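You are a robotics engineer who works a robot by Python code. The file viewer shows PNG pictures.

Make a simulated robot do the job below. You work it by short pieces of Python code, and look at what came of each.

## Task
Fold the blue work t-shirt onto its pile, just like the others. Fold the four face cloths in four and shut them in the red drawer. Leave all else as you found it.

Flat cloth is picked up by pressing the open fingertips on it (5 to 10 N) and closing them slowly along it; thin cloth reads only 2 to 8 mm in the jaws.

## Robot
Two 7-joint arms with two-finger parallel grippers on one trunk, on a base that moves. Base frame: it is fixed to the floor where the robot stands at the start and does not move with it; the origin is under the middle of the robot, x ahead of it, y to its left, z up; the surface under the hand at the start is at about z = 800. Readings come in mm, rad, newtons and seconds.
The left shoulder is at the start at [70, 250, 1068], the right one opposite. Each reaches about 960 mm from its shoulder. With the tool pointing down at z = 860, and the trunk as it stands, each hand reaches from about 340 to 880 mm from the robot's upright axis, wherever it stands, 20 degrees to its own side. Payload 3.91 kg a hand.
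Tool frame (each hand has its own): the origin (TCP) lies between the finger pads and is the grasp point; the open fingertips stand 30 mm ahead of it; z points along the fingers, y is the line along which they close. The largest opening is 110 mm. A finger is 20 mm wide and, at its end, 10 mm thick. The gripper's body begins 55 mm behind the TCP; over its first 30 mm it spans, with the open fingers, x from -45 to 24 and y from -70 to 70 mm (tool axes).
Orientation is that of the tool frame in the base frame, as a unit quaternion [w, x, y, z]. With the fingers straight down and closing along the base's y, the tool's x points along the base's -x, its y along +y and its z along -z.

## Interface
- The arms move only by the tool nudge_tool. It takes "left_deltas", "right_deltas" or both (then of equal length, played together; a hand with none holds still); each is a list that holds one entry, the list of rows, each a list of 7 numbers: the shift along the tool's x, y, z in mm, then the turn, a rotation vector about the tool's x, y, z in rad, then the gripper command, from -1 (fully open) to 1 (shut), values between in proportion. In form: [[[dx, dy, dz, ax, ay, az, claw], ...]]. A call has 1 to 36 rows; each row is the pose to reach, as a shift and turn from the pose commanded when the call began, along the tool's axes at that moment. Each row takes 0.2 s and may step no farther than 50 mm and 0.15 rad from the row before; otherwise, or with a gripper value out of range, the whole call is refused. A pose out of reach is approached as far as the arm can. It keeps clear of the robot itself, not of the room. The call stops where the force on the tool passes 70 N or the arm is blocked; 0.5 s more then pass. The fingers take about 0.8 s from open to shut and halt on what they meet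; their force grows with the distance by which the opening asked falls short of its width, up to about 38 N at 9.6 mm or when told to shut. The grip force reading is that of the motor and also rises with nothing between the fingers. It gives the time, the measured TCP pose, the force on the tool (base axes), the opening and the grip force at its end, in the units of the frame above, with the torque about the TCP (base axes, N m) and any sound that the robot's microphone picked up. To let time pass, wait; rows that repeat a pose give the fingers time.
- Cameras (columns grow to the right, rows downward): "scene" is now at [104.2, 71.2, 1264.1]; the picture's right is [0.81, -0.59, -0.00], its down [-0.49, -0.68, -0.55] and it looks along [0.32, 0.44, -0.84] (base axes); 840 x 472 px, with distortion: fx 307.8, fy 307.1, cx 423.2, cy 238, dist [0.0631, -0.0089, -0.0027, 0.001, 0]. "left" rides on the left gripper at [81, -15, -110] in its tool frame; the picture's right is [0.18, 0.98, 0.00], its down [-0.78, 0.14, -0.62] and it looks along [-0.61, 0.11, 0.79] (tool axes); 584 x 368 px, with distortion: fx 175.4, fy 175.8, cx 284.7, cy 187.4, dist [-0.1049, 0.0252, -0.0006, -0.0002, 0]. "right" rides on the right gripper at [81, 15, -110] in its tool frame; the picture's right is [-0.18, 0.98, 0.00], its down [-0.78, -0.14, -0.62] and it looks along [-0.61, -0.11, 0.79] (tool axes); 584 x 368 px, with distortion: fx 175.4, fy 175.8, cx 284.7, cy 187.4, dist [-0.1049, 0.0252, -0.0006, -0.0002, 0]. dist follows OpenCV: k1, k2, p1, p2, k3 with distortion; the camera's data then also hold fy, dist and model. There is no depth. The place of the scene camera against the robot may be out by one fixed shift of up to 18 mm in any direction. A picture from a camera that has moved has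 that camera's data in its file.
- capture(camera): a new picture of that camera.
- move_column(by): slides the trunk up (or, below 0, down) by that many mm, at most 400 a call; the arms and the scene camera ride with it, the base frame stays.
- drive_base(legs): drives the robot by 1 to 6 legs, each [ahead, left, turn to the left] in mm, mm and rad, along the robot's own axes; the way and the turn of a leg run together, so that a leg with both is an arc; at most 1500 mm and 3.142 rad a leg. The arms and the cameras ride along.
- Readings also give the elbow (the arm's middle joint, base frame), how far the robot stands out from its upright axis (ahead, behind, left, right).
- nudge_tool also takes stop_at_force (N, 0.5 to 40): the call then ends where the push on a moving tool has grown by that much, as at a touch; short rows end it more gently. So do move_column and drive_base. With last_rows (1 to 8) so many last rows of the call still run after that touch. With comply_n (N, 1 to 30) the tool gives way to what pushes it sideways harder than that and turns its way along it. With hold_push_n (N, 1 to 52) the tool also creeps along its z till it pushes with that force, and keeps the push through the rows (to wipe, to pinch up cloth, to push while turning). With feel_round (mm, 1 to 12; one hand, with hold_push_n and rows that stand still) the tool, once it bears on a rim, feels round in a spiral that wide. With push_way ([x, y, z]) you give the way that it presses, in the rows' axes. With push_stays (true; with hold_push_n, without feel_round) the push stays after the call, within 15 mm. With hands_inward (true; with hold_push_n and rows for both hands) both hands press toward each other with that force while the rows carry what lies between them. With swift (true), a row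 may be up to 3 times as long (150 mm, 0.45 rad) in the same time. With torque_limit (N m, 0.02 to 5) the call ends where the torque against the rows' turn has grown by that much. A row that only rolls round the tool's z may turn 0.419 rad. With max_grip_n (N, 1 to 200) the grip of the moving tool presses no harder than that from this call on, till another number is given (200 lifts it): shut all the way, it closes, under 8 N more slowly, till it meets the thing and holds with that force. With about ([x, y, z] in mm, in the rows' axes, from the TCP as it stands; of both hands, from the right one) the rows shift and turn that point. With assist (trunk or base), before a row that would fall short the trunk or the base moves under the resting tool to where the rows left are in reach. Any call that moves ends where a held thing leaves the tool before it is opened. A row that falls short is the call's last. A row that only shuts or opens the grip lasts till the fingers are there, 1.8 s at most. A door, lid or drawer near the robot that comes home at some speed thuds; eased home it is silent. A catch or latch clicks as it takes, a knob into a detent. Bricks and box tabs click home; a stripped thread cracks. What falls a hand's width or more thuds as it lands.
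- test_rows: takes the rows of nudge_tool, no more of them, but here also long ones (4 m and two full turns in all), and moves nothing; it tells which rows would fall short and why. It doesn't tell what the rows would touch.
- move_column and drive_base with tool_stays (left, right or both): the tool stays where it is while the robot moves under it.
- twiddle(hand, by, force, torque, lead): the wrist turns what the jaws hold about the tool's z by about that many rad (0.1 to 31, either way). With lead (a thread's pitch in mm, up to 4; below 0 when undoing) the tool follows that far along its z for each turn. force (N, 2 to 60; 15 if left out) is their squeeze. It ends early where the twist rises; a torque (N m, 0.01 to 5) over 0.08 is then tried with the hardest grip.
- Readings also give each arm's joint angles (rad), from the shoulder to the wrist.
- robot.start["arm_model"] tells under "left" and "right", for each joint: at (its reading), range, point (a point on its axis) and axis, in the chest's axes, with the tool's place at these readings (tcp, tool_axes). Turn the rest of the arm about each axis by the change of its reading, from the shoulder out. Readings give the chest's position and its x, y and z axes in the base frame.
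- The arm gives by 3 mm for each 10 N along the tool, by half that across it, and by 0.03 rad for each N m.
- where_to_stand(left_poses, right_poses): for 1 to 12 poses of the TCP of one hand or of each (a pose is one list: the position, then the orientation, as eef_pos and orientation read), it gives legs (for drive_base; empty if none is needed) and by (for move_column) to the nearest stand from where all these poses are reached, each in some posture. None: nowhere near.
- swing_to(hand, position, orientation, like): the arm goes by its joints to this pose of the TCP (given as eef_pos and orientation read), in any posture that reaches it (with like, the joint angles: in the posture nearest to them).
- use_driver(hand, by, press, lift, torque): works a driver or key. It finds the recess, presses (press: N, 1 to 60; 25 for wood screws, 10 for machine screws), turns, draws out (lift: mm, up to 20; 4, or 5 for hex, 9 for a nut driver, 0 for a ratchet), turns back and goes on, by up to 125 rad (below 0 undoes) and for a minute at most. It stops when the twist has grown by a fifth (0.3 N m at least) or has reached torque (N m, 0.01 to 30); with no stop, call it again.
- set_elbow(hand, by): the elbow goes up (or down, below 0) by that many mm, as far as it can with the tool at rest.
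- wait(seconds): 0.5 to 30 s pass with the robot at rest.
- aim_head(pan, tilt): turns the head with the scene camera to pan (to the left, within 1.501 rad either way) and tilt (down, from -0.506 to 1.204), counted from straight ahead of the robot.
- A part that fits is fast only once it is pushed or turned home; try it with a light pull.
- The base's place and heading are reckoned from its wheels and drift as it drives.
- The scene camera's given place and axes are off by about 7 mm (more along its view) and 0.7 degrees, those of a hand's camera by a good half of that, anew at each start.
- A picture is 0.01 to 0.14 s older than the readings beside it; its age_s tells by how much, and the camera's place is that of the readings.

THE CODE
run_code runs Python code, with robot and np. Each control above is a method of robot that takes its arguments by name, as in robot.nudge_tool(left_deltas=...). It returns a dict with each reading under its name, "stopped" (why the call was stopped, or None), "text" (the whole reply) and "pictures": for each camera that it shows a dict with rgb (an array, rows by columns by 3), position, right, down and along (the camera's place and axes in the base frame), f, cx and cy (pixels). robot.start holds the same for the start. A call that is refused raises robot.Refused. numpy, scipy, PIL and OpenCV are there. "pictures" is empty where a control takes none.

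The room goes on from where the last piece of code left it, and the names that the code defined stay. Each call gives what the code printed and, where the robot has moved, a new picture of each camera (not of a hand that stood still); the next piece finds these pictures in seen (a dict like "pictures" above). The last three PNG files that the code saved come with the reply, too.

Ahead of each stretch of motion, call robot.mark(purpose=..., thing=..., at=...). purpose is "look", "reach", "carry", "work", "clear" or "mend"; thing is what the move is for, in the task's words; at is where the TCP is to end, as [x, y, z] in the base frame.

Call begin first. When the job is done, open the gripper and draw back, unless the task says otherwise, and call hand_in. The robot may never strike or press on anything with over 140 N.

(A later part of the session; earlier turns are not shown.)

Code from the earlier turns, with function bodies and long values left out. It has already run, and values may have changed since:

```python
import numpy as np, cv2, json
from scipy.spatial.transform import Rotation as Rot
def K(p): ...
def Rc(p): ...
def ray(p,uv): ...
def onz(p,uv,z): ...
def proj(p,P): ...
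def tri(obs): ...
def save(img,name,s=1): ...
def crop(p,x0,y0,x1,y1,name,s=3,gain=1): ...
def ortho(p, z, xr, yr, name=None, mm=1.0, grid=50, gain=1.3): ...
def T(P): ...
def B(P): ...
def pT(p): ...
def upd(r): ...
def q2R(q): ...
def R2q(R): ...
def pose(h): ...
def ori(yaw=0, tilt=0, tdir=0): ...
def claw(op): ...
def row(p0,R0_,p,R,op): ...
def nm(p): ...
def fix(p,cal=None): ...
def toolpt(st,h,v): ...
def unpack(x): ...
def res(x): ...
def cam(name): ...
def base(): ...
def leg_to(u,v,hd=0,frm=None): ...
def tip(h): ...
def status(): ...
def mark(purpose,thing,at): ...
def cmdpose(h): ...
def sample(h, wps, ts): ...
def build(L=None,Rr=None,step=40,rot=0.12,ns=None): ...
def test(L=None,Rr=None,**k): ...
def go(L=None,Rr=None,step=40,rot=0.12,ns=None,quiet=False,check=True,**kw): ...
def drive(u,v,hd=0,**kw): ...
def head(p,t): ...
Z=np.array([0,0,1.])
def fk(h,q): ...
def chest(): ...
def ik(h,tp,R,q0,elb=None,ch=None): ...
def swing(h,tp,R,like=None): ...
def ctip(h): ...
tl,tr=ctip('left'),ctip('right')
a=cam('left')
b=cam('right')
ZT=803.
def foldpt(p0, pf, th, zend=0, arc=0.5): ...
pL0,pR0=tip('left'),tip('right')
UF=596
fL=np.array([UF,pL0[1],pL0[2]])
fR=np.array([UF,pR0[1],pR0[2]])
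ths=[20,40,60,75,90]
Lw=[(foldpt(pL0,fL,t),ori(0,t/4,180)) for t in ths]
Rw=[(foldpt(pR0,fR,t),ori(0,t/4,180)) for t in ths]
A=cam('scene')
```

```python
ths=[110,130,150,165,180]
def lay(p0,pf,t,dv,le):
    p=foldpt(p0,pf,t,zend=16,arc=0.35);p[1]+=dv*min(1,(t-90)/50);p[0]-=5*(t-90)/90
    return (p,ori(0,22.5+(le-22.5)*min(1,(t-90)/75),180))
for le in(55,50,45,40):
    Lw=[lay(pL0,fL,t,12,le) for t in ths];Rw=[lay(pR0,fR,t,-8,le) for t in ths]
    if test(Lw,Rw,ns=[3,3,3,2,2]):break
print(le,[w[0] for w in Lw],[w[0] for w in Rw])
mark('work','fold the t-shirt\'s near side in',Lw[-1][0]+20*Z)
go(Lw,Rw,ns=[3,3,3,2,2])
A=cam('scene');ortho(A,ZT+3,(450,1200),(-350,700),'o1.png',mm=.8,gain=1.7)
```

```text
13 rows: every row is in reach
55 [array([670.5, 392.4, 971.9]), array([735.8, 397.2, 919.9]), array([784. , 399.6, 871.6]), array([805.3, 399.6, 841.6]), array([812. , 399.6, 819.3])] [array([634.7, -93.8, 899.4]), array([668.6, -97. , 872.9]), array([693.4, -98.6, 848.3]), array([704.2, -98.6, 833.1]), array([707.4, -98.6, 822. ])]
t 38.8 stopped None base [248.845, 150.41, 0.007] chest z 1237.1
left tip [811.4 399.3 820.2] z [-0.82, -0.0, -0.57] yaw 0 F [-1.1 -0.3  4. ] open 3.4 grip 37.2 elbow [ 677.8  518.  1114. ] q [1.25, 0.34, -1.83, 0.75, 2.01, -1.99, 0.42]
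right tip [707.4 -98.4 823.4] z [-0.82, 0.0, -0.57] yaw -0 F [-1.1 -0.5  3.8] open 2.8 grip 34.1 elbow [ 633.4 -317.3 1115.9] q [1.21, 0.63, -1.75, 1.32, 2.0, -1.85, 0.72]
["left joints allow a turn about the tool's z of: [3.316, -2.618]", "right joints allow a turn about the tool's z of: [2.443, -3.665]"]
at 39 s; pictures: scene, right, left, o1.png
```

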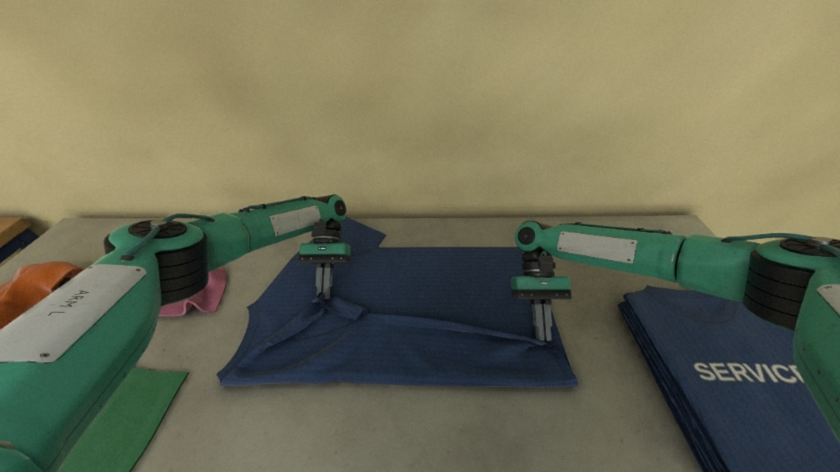

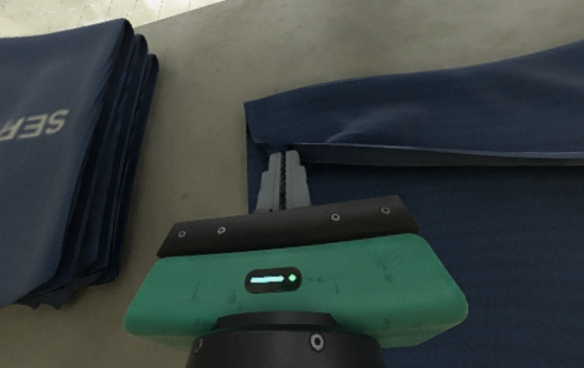

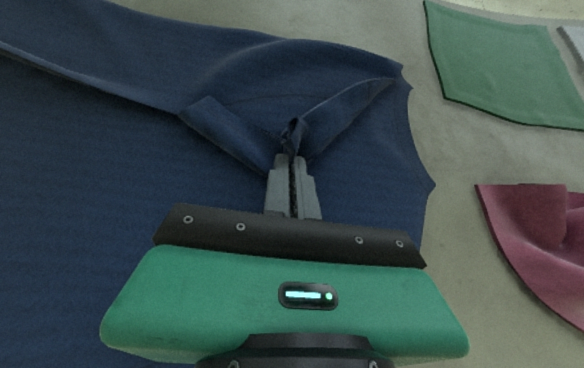

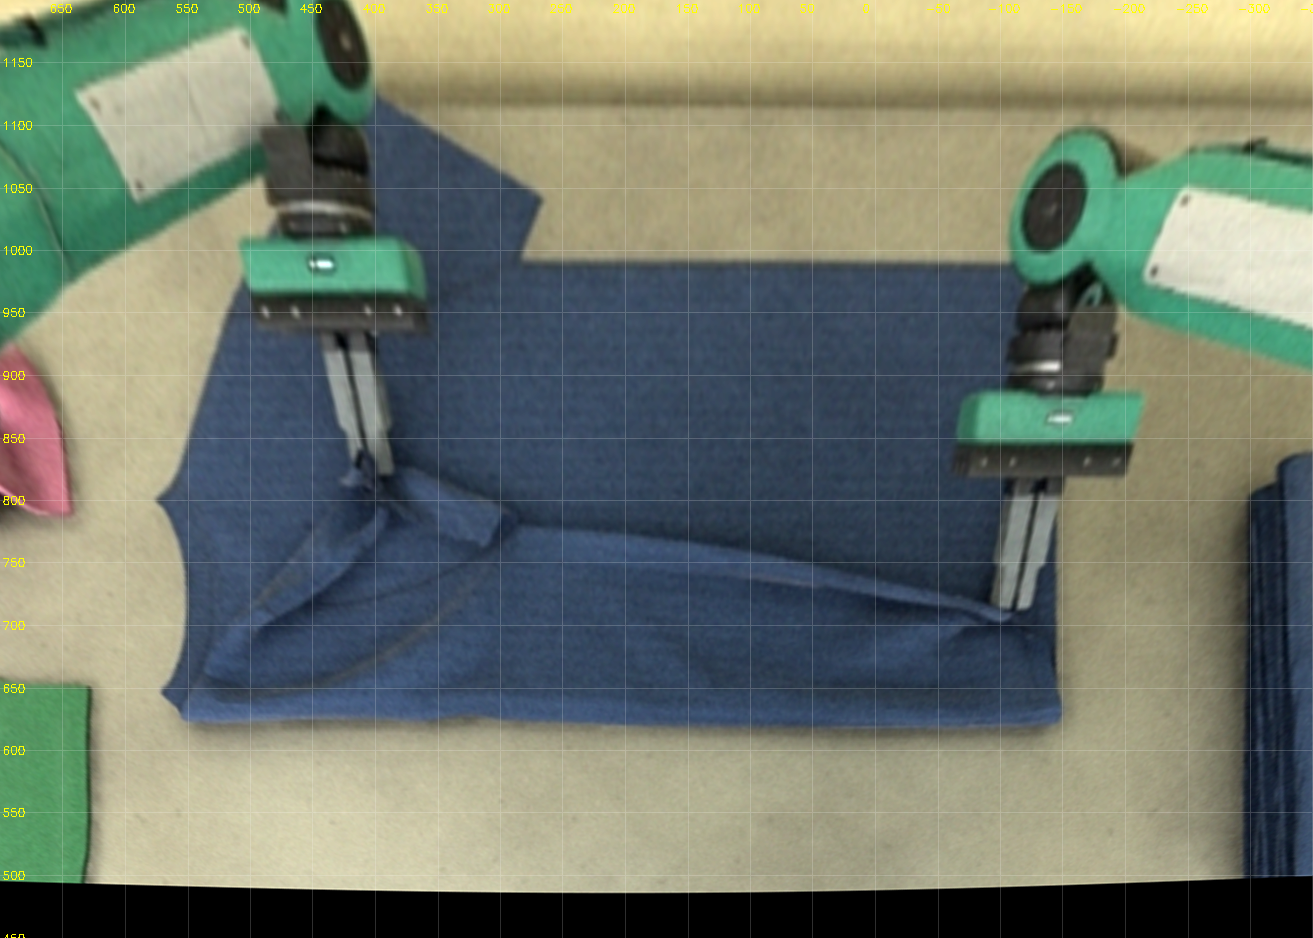

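```python
a=cam('left');b=cam('right')
crop(A,200,270,600,410,'c1.png',3.5,1.8)
crop(b,220,70,420,200,'c2.png',6,2)
crop(a,240,30,460,220,'c3.png',5,2)
print(tri([(A,(578,385)),(b,(244.5,101))]))
print(tri([(A,(218,374)),(a,(412,90))]),tri([(A,(247.5,307)),(a,(435.5,186))]))
```

```text
(array([ 619. , -139.8,  817.4]), [2.7, 2.7])
(array([647.8, 572.6, 801.6]), [2.0, 2.0]) (array([800.9, 575.5, 806.4]), [2.5, 2.5])
at 39 s; pictures: c1.png, c2.png, c3.png
```

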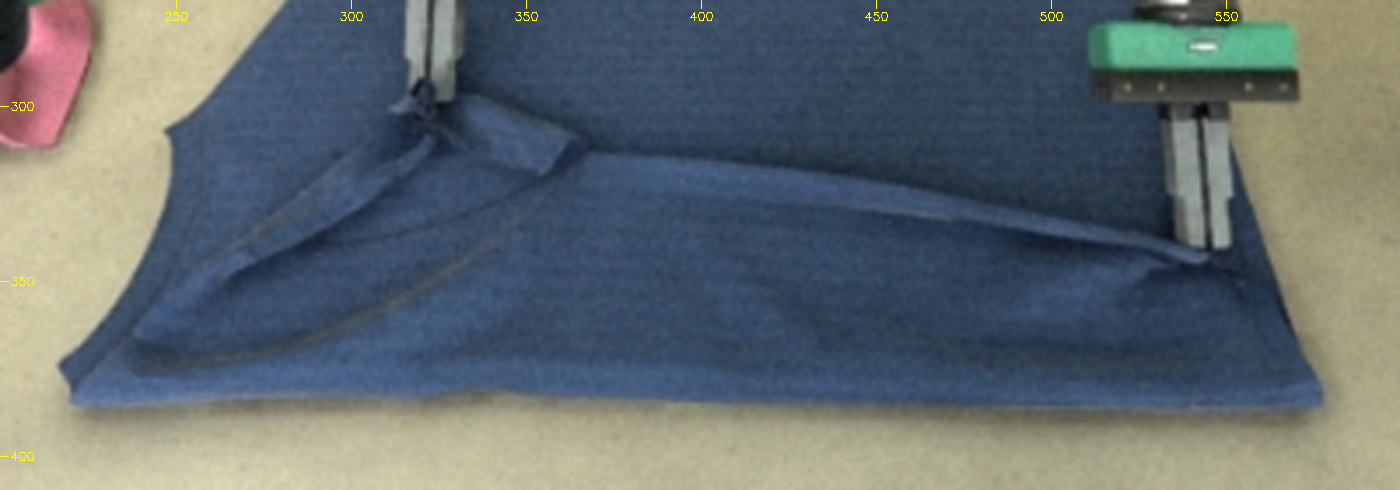

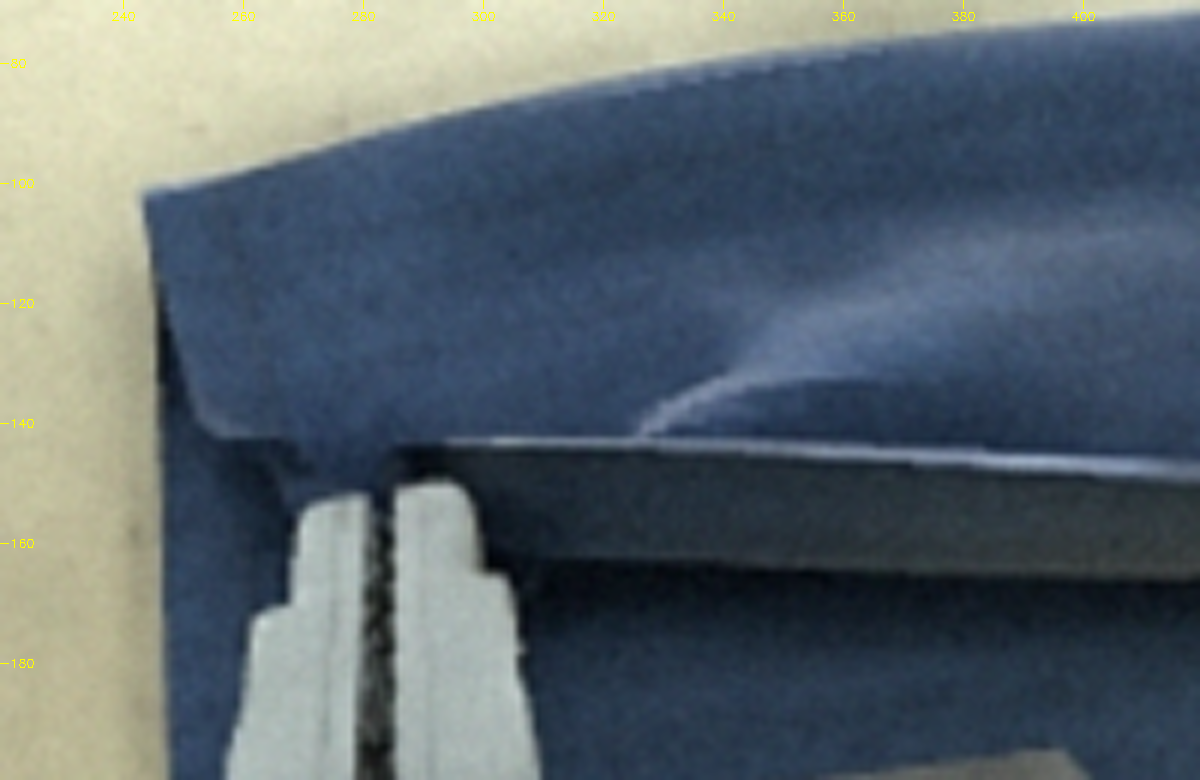

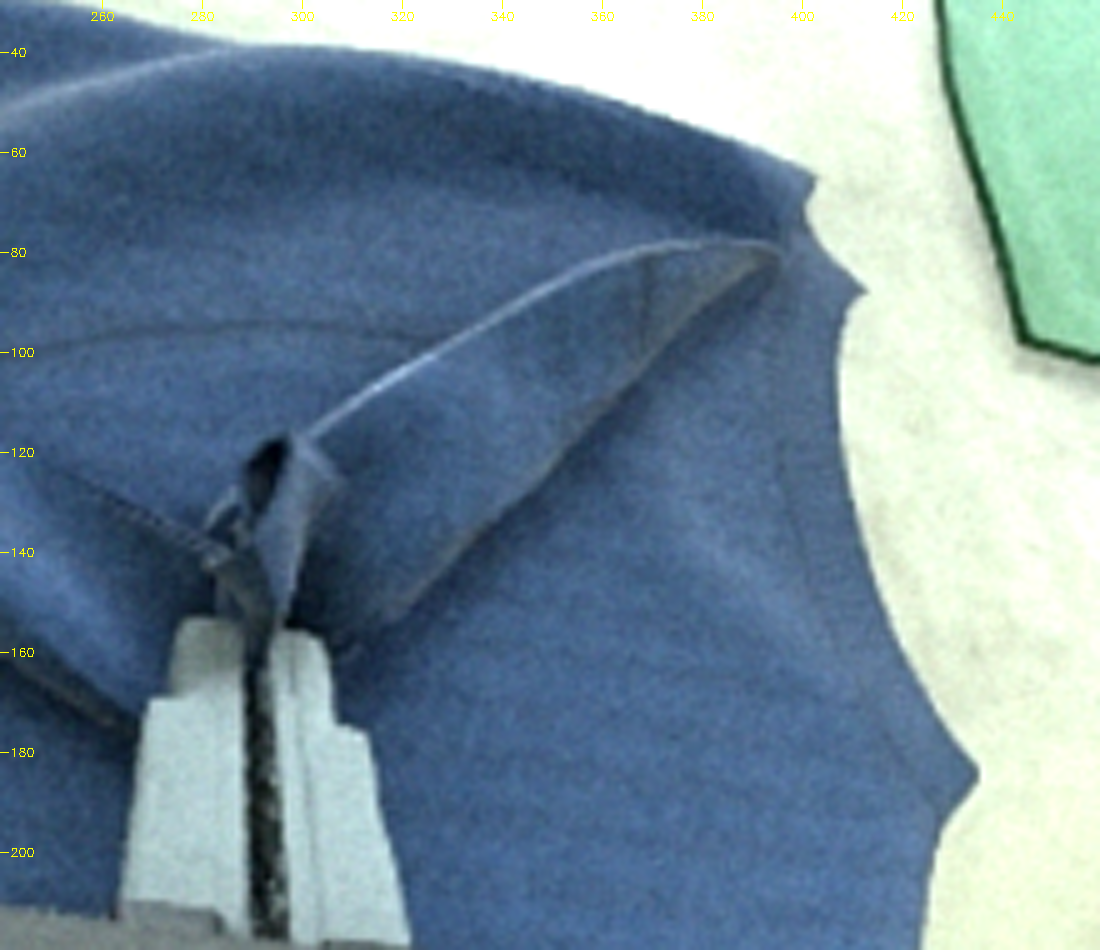

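```python
mark('mend','set the t-shirt\'s near fold at the pile\'s width',(768,397,840))
Lw=[((745,398,895),ori(0,50,180)),((660,394,965),ori(0,38,180)),((585,390,1003),ori(0,28,180)),((650,394,952),ori(0,38,180)),((725,398,875),ori(0,50,180)),((767,400,821),ori(0,55,180))]
Rw=[((670,-98,862),ori(0,50,180)),((625,-96,892),ori(0,38,180)),((582,-95,906),ori(0,28,180)),((618,-97,882),ori(0,38,180)),((650,-100,848),ori(0,50,180)),((663,-102,823),ori(0,55,180))]
go(Lw,Rw,ns=[3,3,3,3,3,3])
A=cam('scene');ortho(A,ZT+8,(450,1200),(-350,700),'o1.png',mm=.8,gain=1.7)
```

```text
t 43.3 stopped None base [248.845, 150.41, 0.007] chest z 1237.5
left tip [766.  399.7 820.8] z [-0.82, -0.0, -0.58] yaw 0 F [-0.2 -0.8  1.7] open 3.4 grip 37.2 elbow [ 665.   565.4 1132.9] q [1.3, 0.47, -1.91, 1.03, 2.09, -1.87, 0.54]
right tip [ 662.7 -102.5  821.9] z [-0.82, -0.0, -0.58] yaw 0 F [-1.2 -0.2  1.7] open 3.1 grip 34.0 elbow [ 613.8 -343.6 1119.9] q [1.2, 0.71, -1.78, 1.49, 1.99, -1.78, 0.78]
["left joints allow a turn about the tool's z of: [3.491, -2.618]", "right joints allow a turn about the tool's z of: [2.443, -3.84]"]
at 44 s; pictures: scene, right, left, o1.png
```

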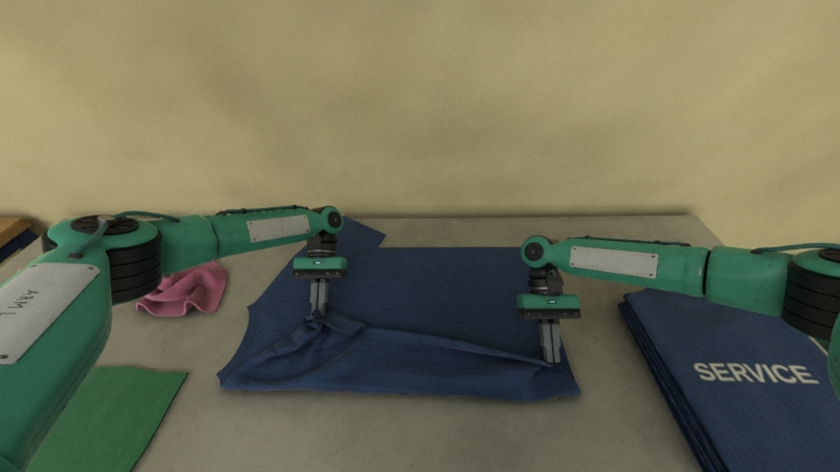

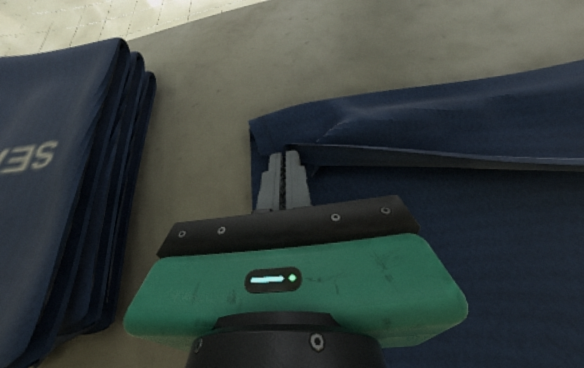

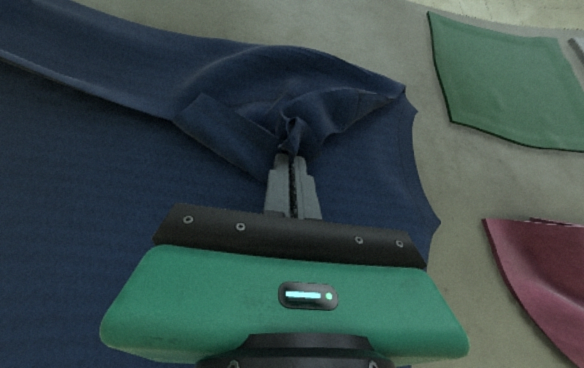

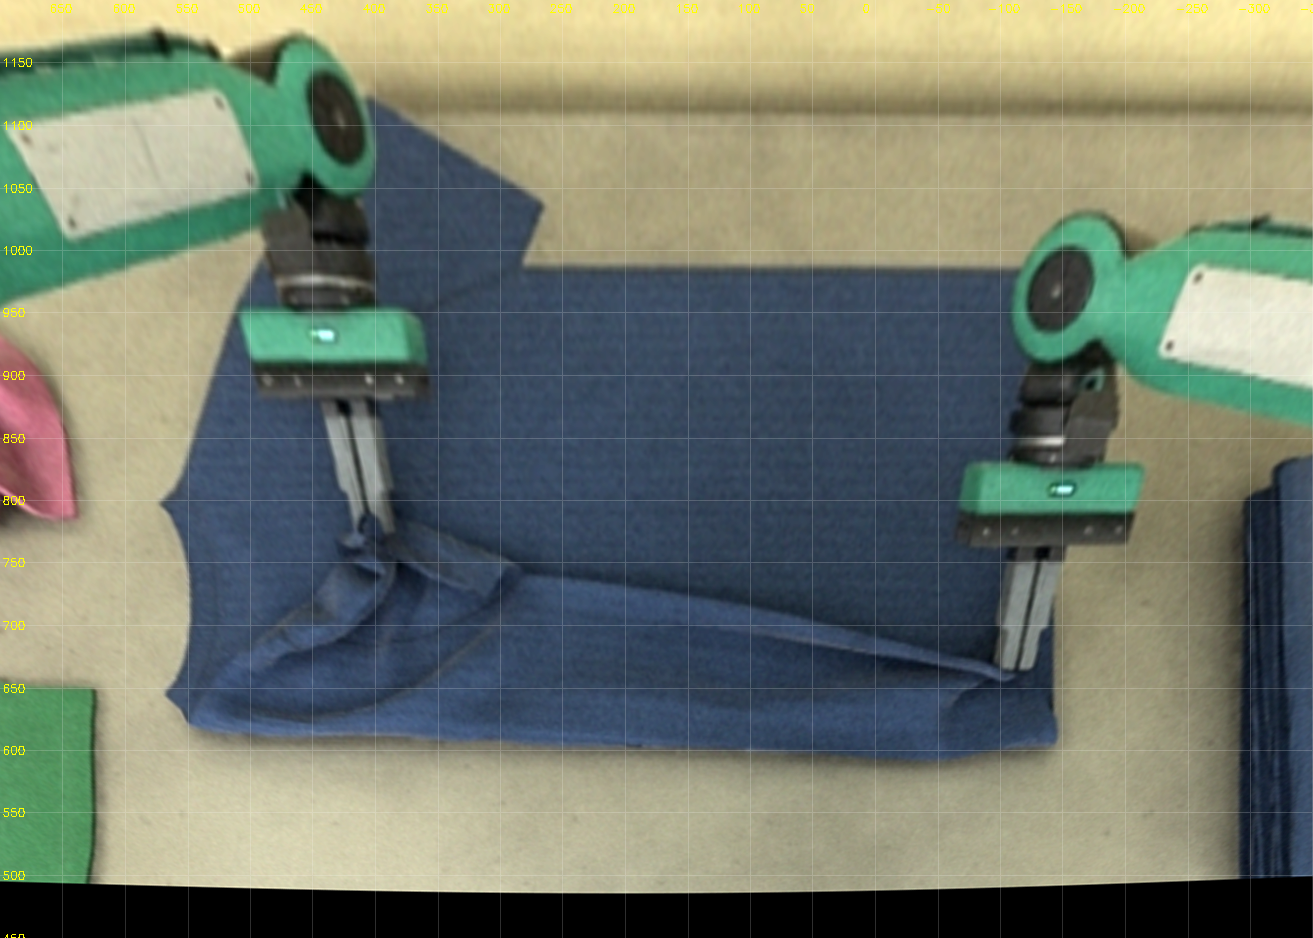

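```python
mark('clear','the t-shirt\'s near side',(860,405,930))
Lw=[((782,404,820),None,8),((790,408,820),None,46),((825,410,835),ori(0,50,180),46),((900,410,905),ori(0,20,180),46)]
Rw=[((666,-104,821),None,8),((672,-118,821),None,46),((710,-118,835),ori(0,50,180),46),((830,-112,905),ori(0,20,180),46)]
go(Lw,Rw,ns=[2,3,2,5])
A=cam('scene');ortho(A,ZT+3,(450,1200),(-350,700),'o1.png',mm=.8,gain=1.7)
```

```text
t 47.1 stopped None base [248.845, 150.41, 0.007] chest z 1237.3
left tip [901.8 409.9 903.5] z [-0.35, 0.0, -0.94] yaw -0 F [ 0.3  0.1 -0.2] open 45.9 grip 0.0 elbow [ 668.   590.2 1219.9] q [1.54, 0.54, -1.87, 1.15, 1.87, -1.57, 0.56]
right tip [ 829.4 -112.4  903.9] z [-0.34, 0.0, -0.94] yaw -0 F [ 0.1 -0.5  0.8] open 45.9 grip 0.1 elbow [ 627.7 -351.7 1190.9] q [1.43, 0.74, -1.67, 1.49, 1.72, -1.62, 0.76]
["left joints allow a turn about the tool's z of: [3.491, -2.443]", "right joints allow a turn about the tool's z of: [2.269, -3.665]"]
at 47 s; pictures: scene, right, left, o1.png
```

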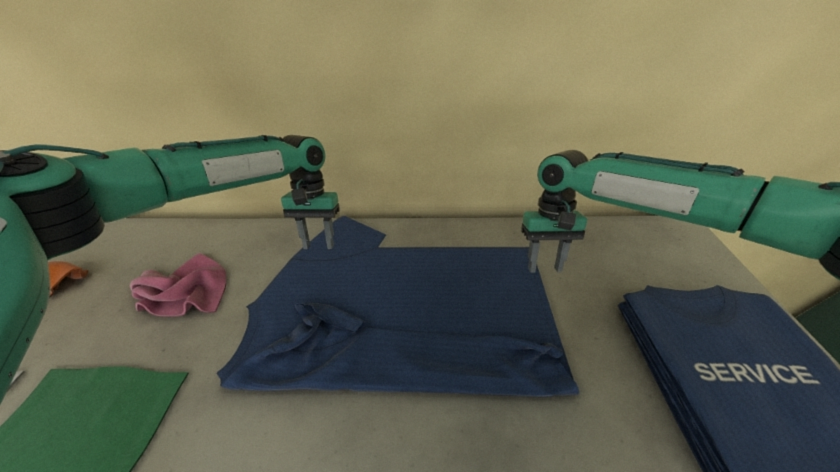

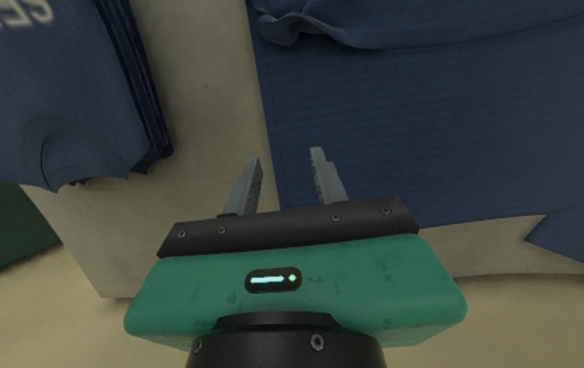

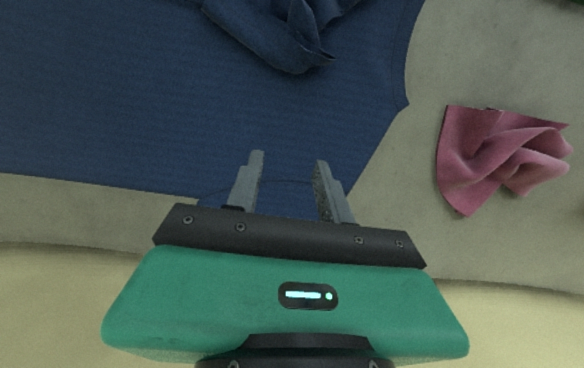

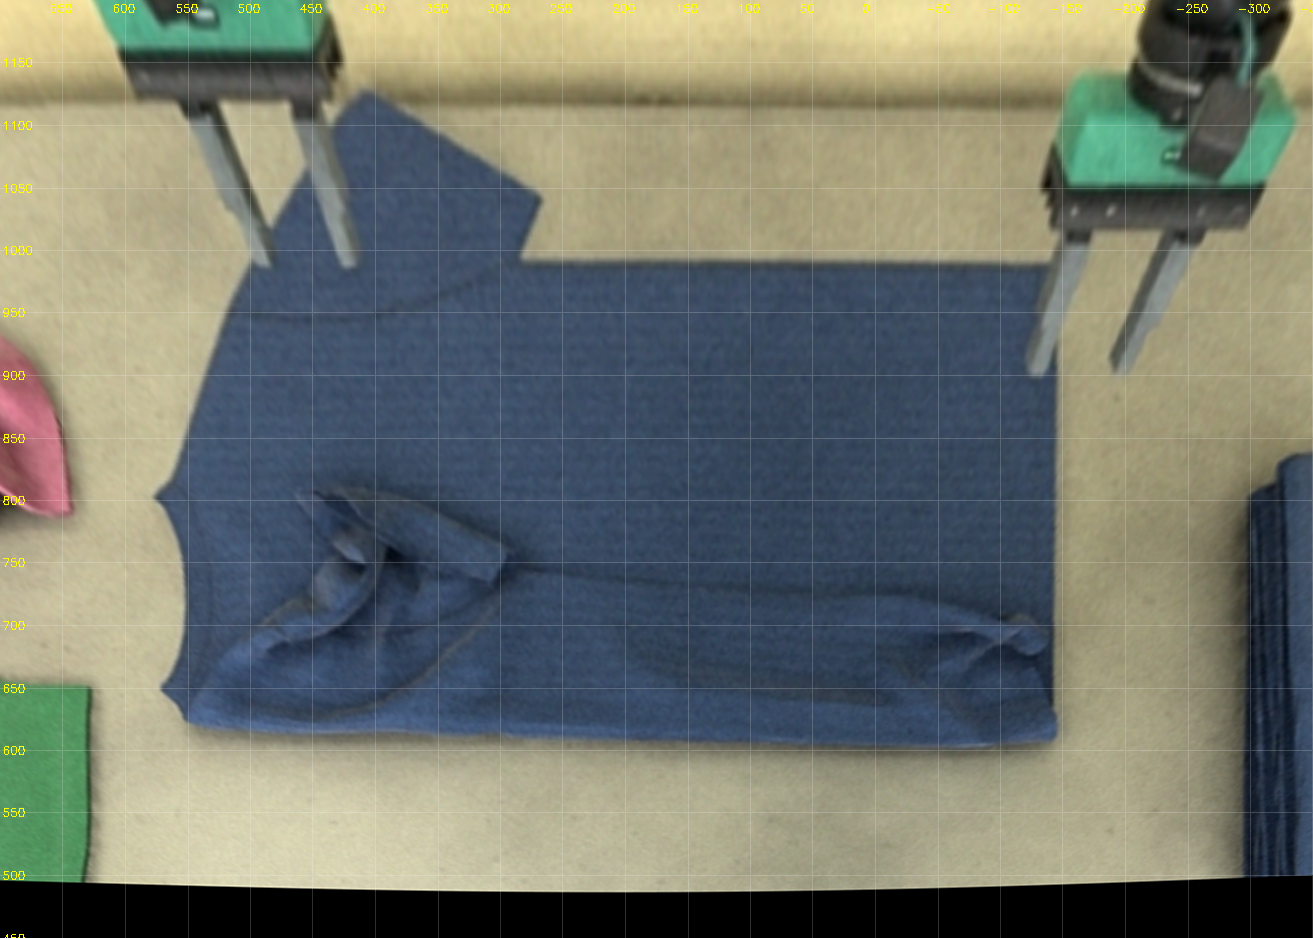

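```python
a=cam('left');b=cam('right')
crop(A,210,280,390,400,'c1.png',7,2.2)
crop(a,190,0,420,110,'c2.png',6,2.2)
crop(b,230,0,460,80,'c3.png',6,2.6)
```

```text
at 47 s; pictures: c1.png, c2.png, c3.png
```

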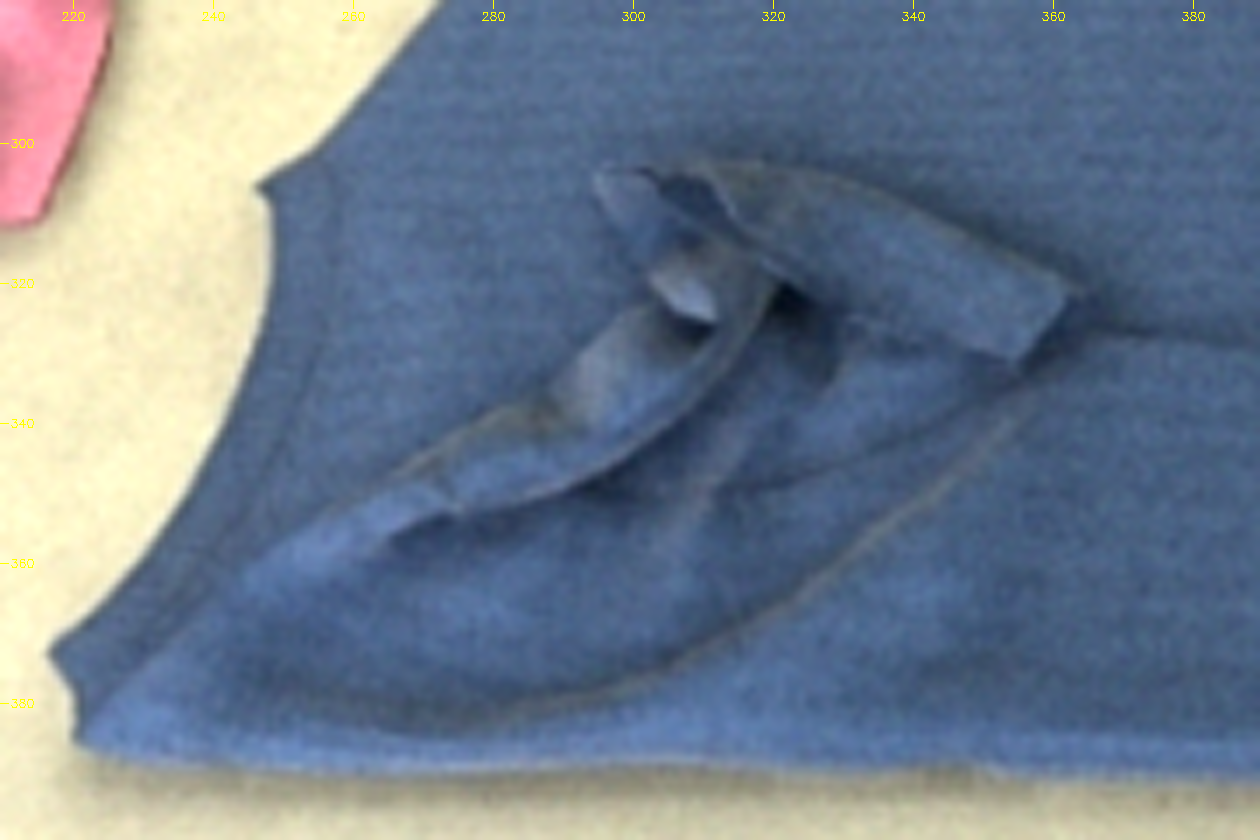

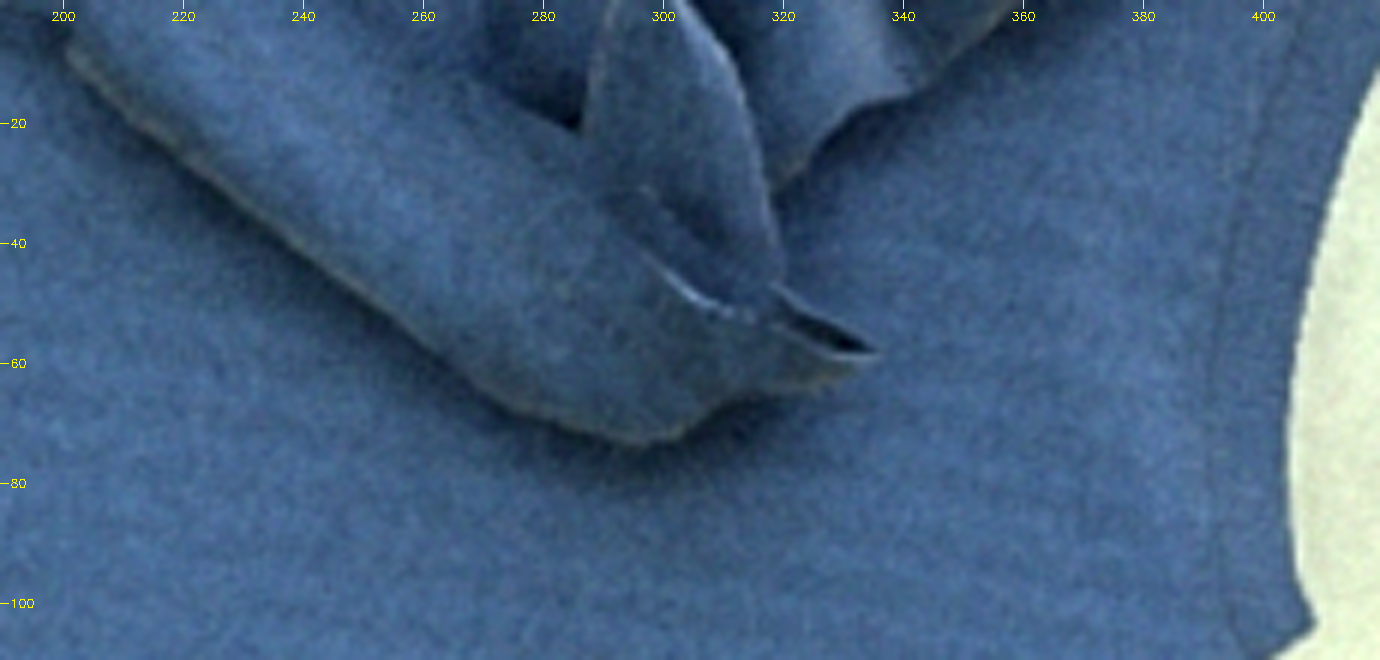

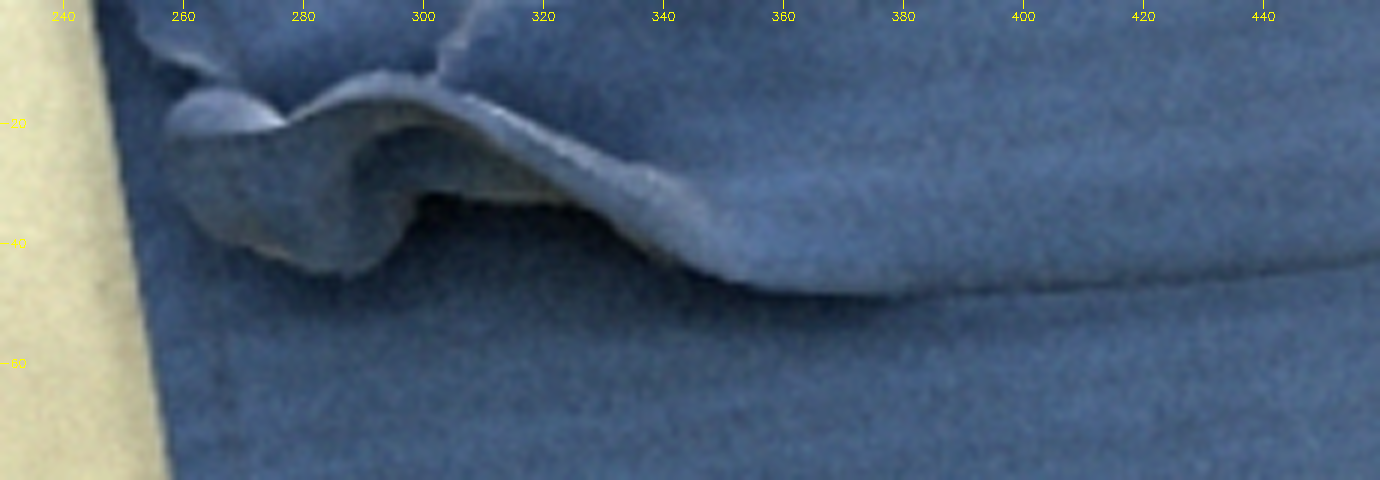

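```python
mark('work','smooth the t-shirt\'s near sleeve and hem corner',(870,405,842))
Lw=[((730,398,865),ori(0),20),((698,395,830),None,18),((705,395,811),None,18),((790,402,811),None,50),((860,408,813),None,80),((930,410,880),None,50)]
Rw=[((690,-100,865),ori(0),20),((655,-92,832),None,18),((660,-92,813),None,18),((705,-102,812.5),None,36),((750,-108,813),None,50),((860,-110,880),None,44)]
go(Lw,Rw,ns=[5,2,2,4,3,4])
A=cam('scene');ortho(A,ZT+3,(450,1200),(-350,700),'o1.png',mm=.8,gain=1.7)
```

```text
t 52.0 stopped None base [248.845, 150.41, 0.007] chest z 1237.1
left tip [929.7 410.4 880.1] z [0.0, 0.0, -1.0] yaw 0 F [ 0.1  0.3 -0.2] open 50.1 grip 0.0 elbow [ 646.7  625.1 1223. ] q [1.55, 0.64, -1.89, 1.37, 1.61, -1.23, 0.72]
right tip [ 859.8 -109.7  879.8] z [-0.0, -0.0, -1.0] yaw -0 F [-0.2 -0.4  0.1] open 44.2 grip 0.2 elbow [ 609.6 -371.3 1191. ] q [1.42, 0.8, -1.7, 1.65, 1.44, -1.34, 0.87]
["left joints allow a turn about the tool's z of: [3.665, -2.269]", "right joints allow a turn about the tool's z of: [2.094, -3.84]"]
at 52 s; pictures: scene, right, left, o1.png
```

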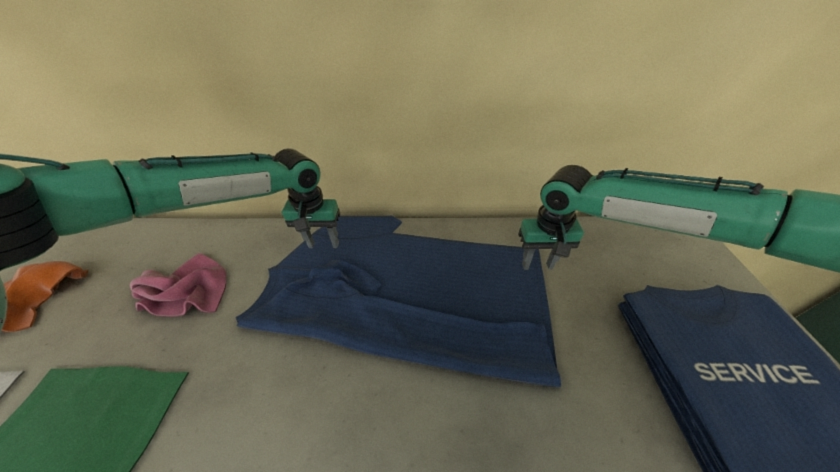

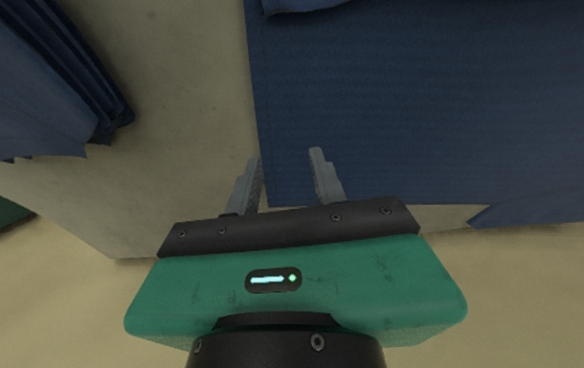

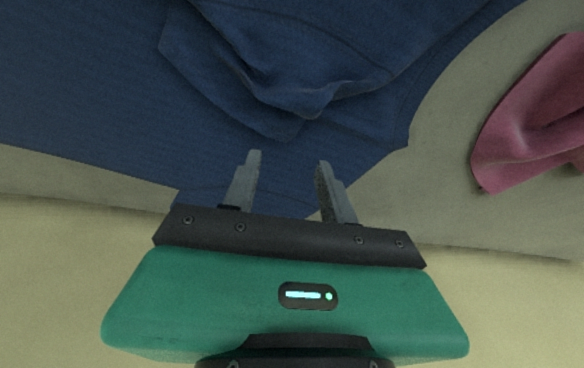

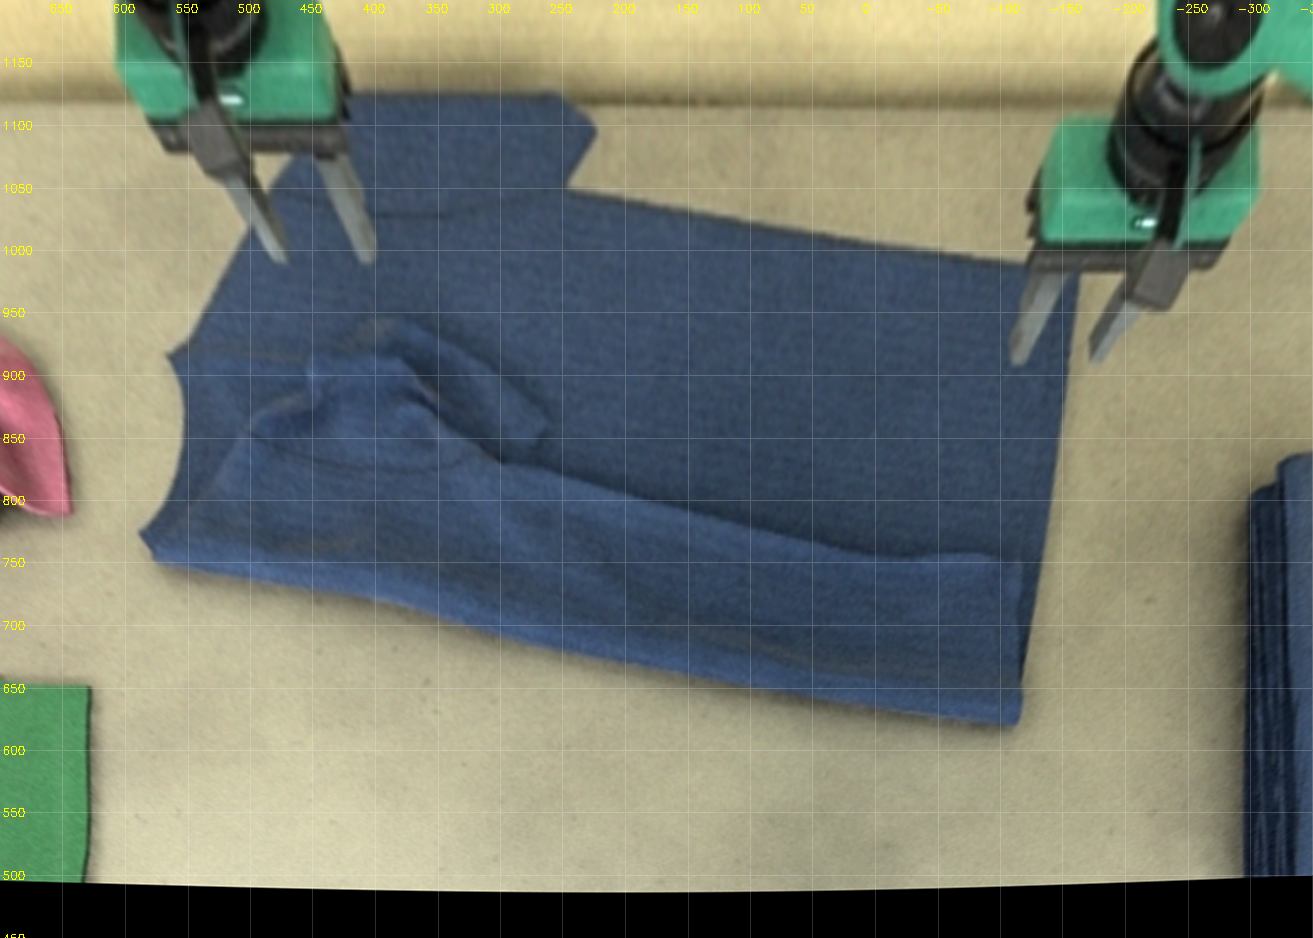

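```python
mark('mend','slide the t-shirt back from the wall',(790,380,836))
pl=np.array([990,425,803.]);pr=np.array([788,378,808.])
Lw=[((985,425,860),ori(-10),100),(pl+12*Z,ori(-10),100)]
Rw=[((790,330,880),ori(-10),100),(pr+16*Z,ori(-10),100)]
if test(Lw,Rw,ns=[12,3]):
    go(Lw,Rw,ns=[12,3])
```

```text
16 rows: every row is in reach
t 56.4 stopped None base [248.845, 150.41, 0.007] chest z 1236.7
left tip [988.7 424.7 816. ] z [-0.0, -0.0, -1.0] yaw -10 F [0.1 0.3 0.1] open 100.0 grip 0.0 elbow [ 672.9  570.8 1174.9] q [1.42, 0.48, -1.86, 0.98, 1.66, -1.19, 0.32]
right tip [788.3 378.3 823.8] z [0.0, -0.0, -1.0] yaw -10 F [-0.1  0.2  0.2] open 100.2 grip 0.0 elbow [ 681.6   28.9 1124.1] q [1.28, -0.27, -1.72, 1.02, 1.35, -1.37, 1.52]
["left joints allow a turn about the tool's z of: [3.316, -2.618]", "right joints allow a turn about the tool's z of: [1.571, -4.363]"]
at 56 s; pictures: scene, right, left
```

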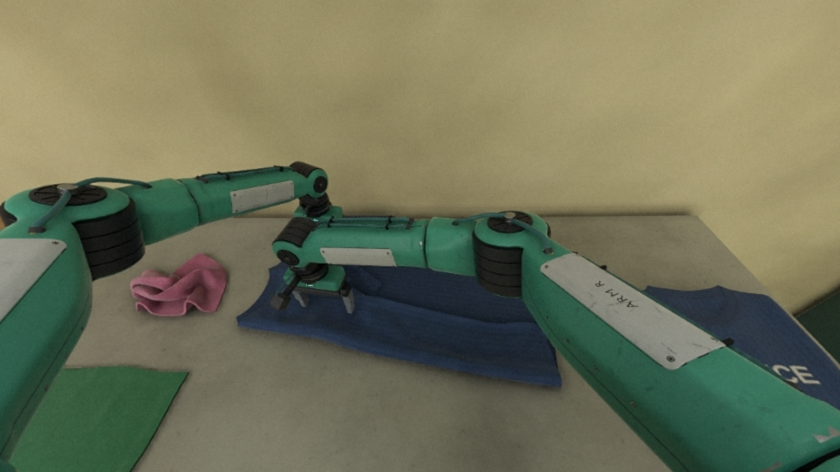

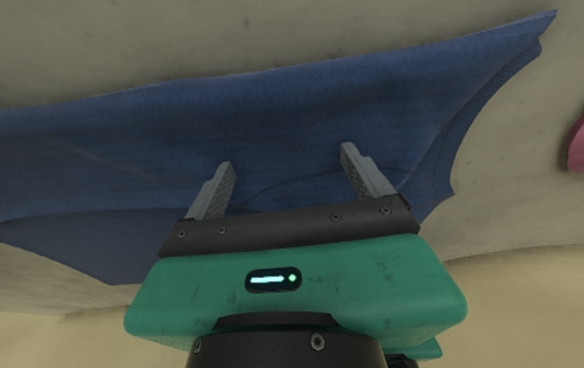

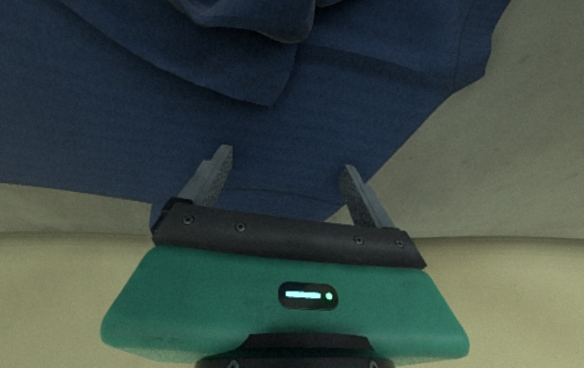

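```python
tl,tr=ctip('left')-6*Z,ctip('right')-8*Z
def rig(p,f):
    c=np.array([721.5,-127,0]);return Rot.from_euler('z',np.radians(9.9*f)).apply(p-c)+c+[-40*f,0,0]
Lw=[(tl,),(tl,)]+[(rig(tl,f),ori(-10+10*f)) for f in(.15,.5,.85,1)]
Rw=[(tr,),(tr,)]+[(rig(tr,f),ori(-10+10*f)) for f in(.15,.5,.85,1)]
mark('mend','slide the t-shirt back from the wall',Rw[-1][0]+22*Z)
go(Lw,Rw,ns=[1,5,2,3,3,2],hold_push_n=4.5)
A=cam('scene');ortho(A,ZT+3,(450,1200),(-350,700),'o1.png',mm=.8,gain=1.7)
```

```text
t 60.1 stopped None base [248.845, 150.41, 0.007] chest z 1236.6
left tip [851.7 462.6 805.1] z [0.01, 0.0, -1.0] yaw 0 F [1.1 0.2 4.8] open 100.0 grip 0.1 elbow [ 595.9  682.4 1188. ] q [1.42, 0.82, -1.9, 1.57, 1.44, -1.13, 0.79]
right tip [661.1 381.7 807.9] z [0.01, -0.0, -1.0] yaw -0 F [1.5 0.2 4. ] open 100.5 grip 0.4 elbow [ 676.6   17.2 1099. ] q [1.21, -0.24, -1.77, 1.37, 1.24, -1.4, 1.68]
["left joints allow a turn about the tool's z of: [3.665, -2.269]", "right joints allow a turn about the tool's z of: [1.396, -4.712]"]
at 60 s; pictures: scene, right, left, o1.png
```

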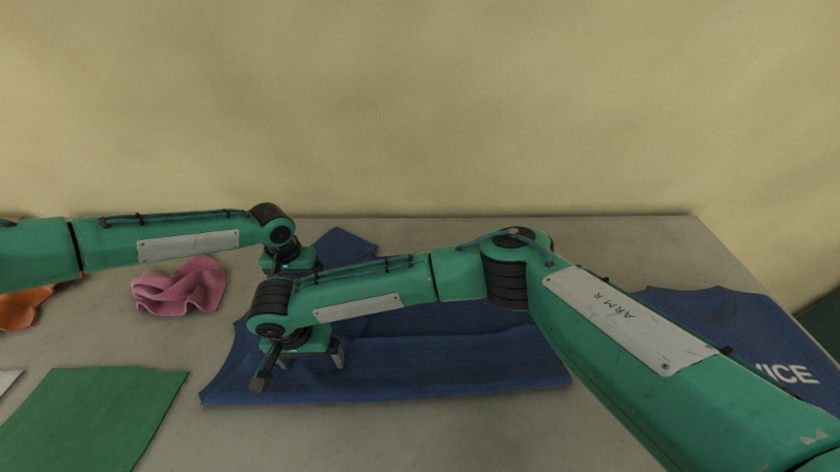

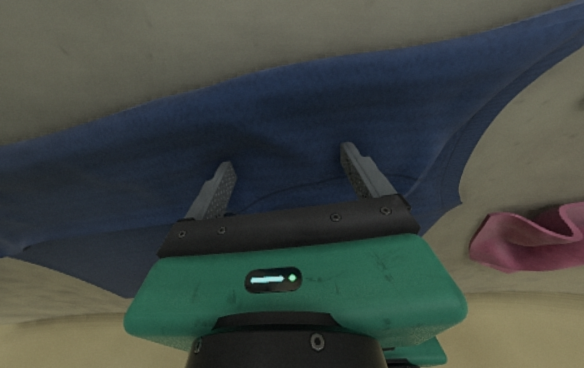

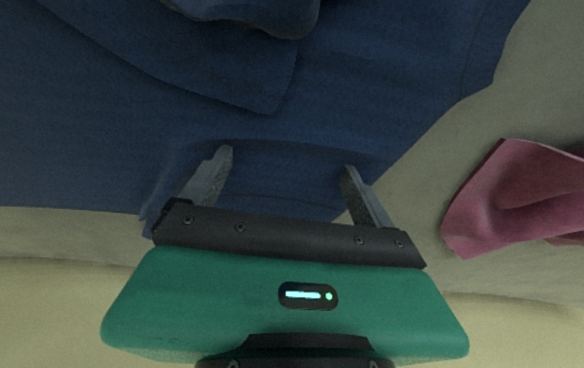

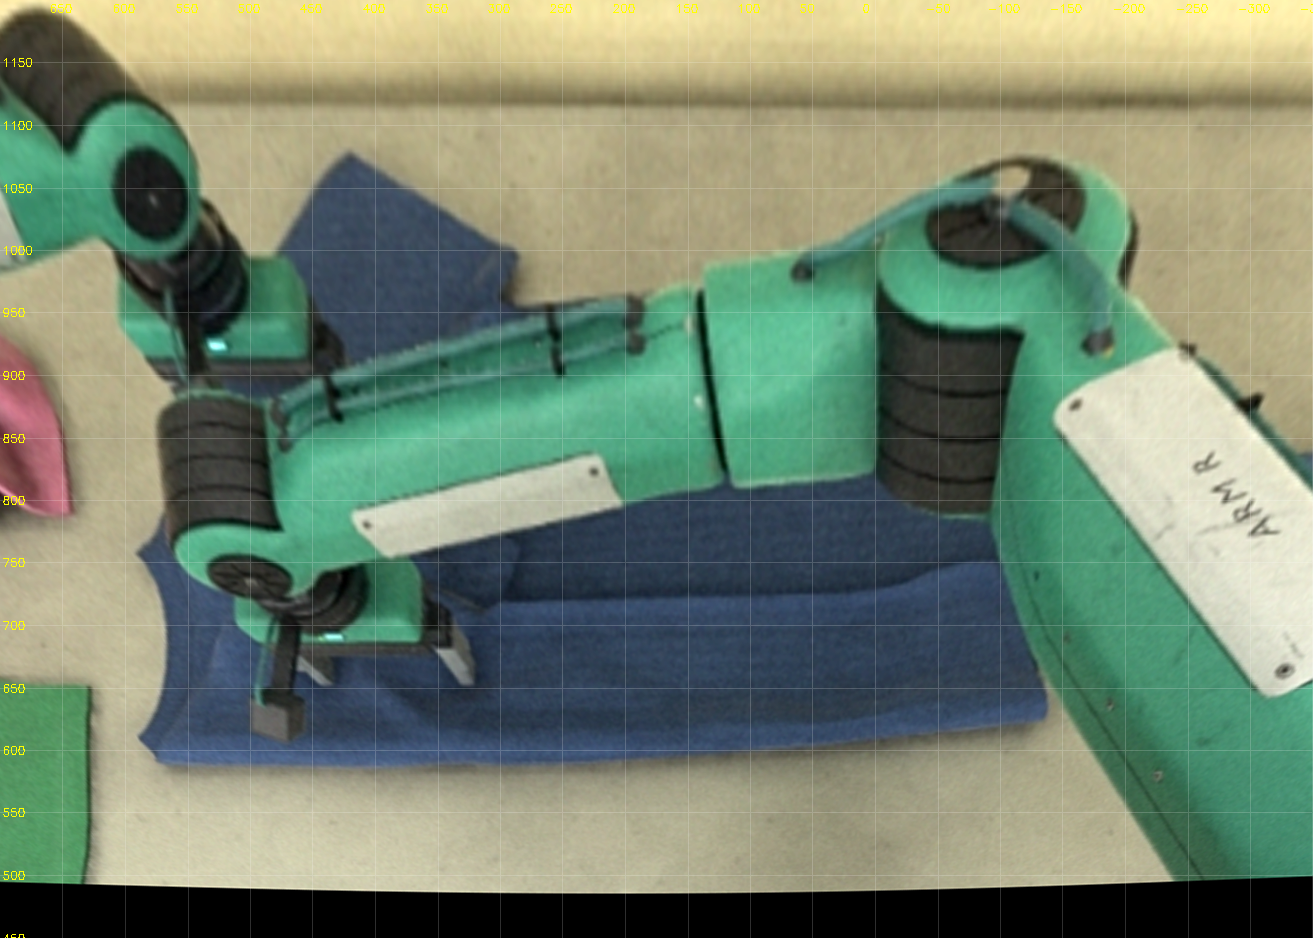

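```python
tr=ctip('right')
mark('mend','roll the t-shirt\'s near fold out to the pile\'s width',tr+[-74,0,30])
go(None,[(tr+[-74,0,0],)],ns=[8],hold_push_n=3.5)
A=cam('scene');ortho(A,ZT+6,(450,1200),(-350,700),'o1.png',mm=.8,gain=1.7)
```

```text
t 62.1 stopped None base [248.845, 150.41, 0.007] chest z 1236.6
left tip [850.9 462.4 805.4] z [0.01, 0.0, -1.0] yaw 0 F [-0.   0.4  4.8] open 100.0 grip 0.2 elbow [ 595.9  682.4 1188. ] q [1.42, 0.82, -1.9, 1.57, 1.44, -1.13, 0.79]
right tip [587.2 381.5 807.5] z [0.01, -0.0, -1.0] yaw -0 F [2.5 0.1 4.1] open 100.2 grip 0.0 elbow [ 668.6   23.7 1084.3] q [1.17, -0.26, -1.8, 1.52, 1.18, -1.45, 1.86]
["right joints allow a turn about the tool's z of: [1.396, -4.887]"]
at 62 s; pictures: scene, right, o1.png
```

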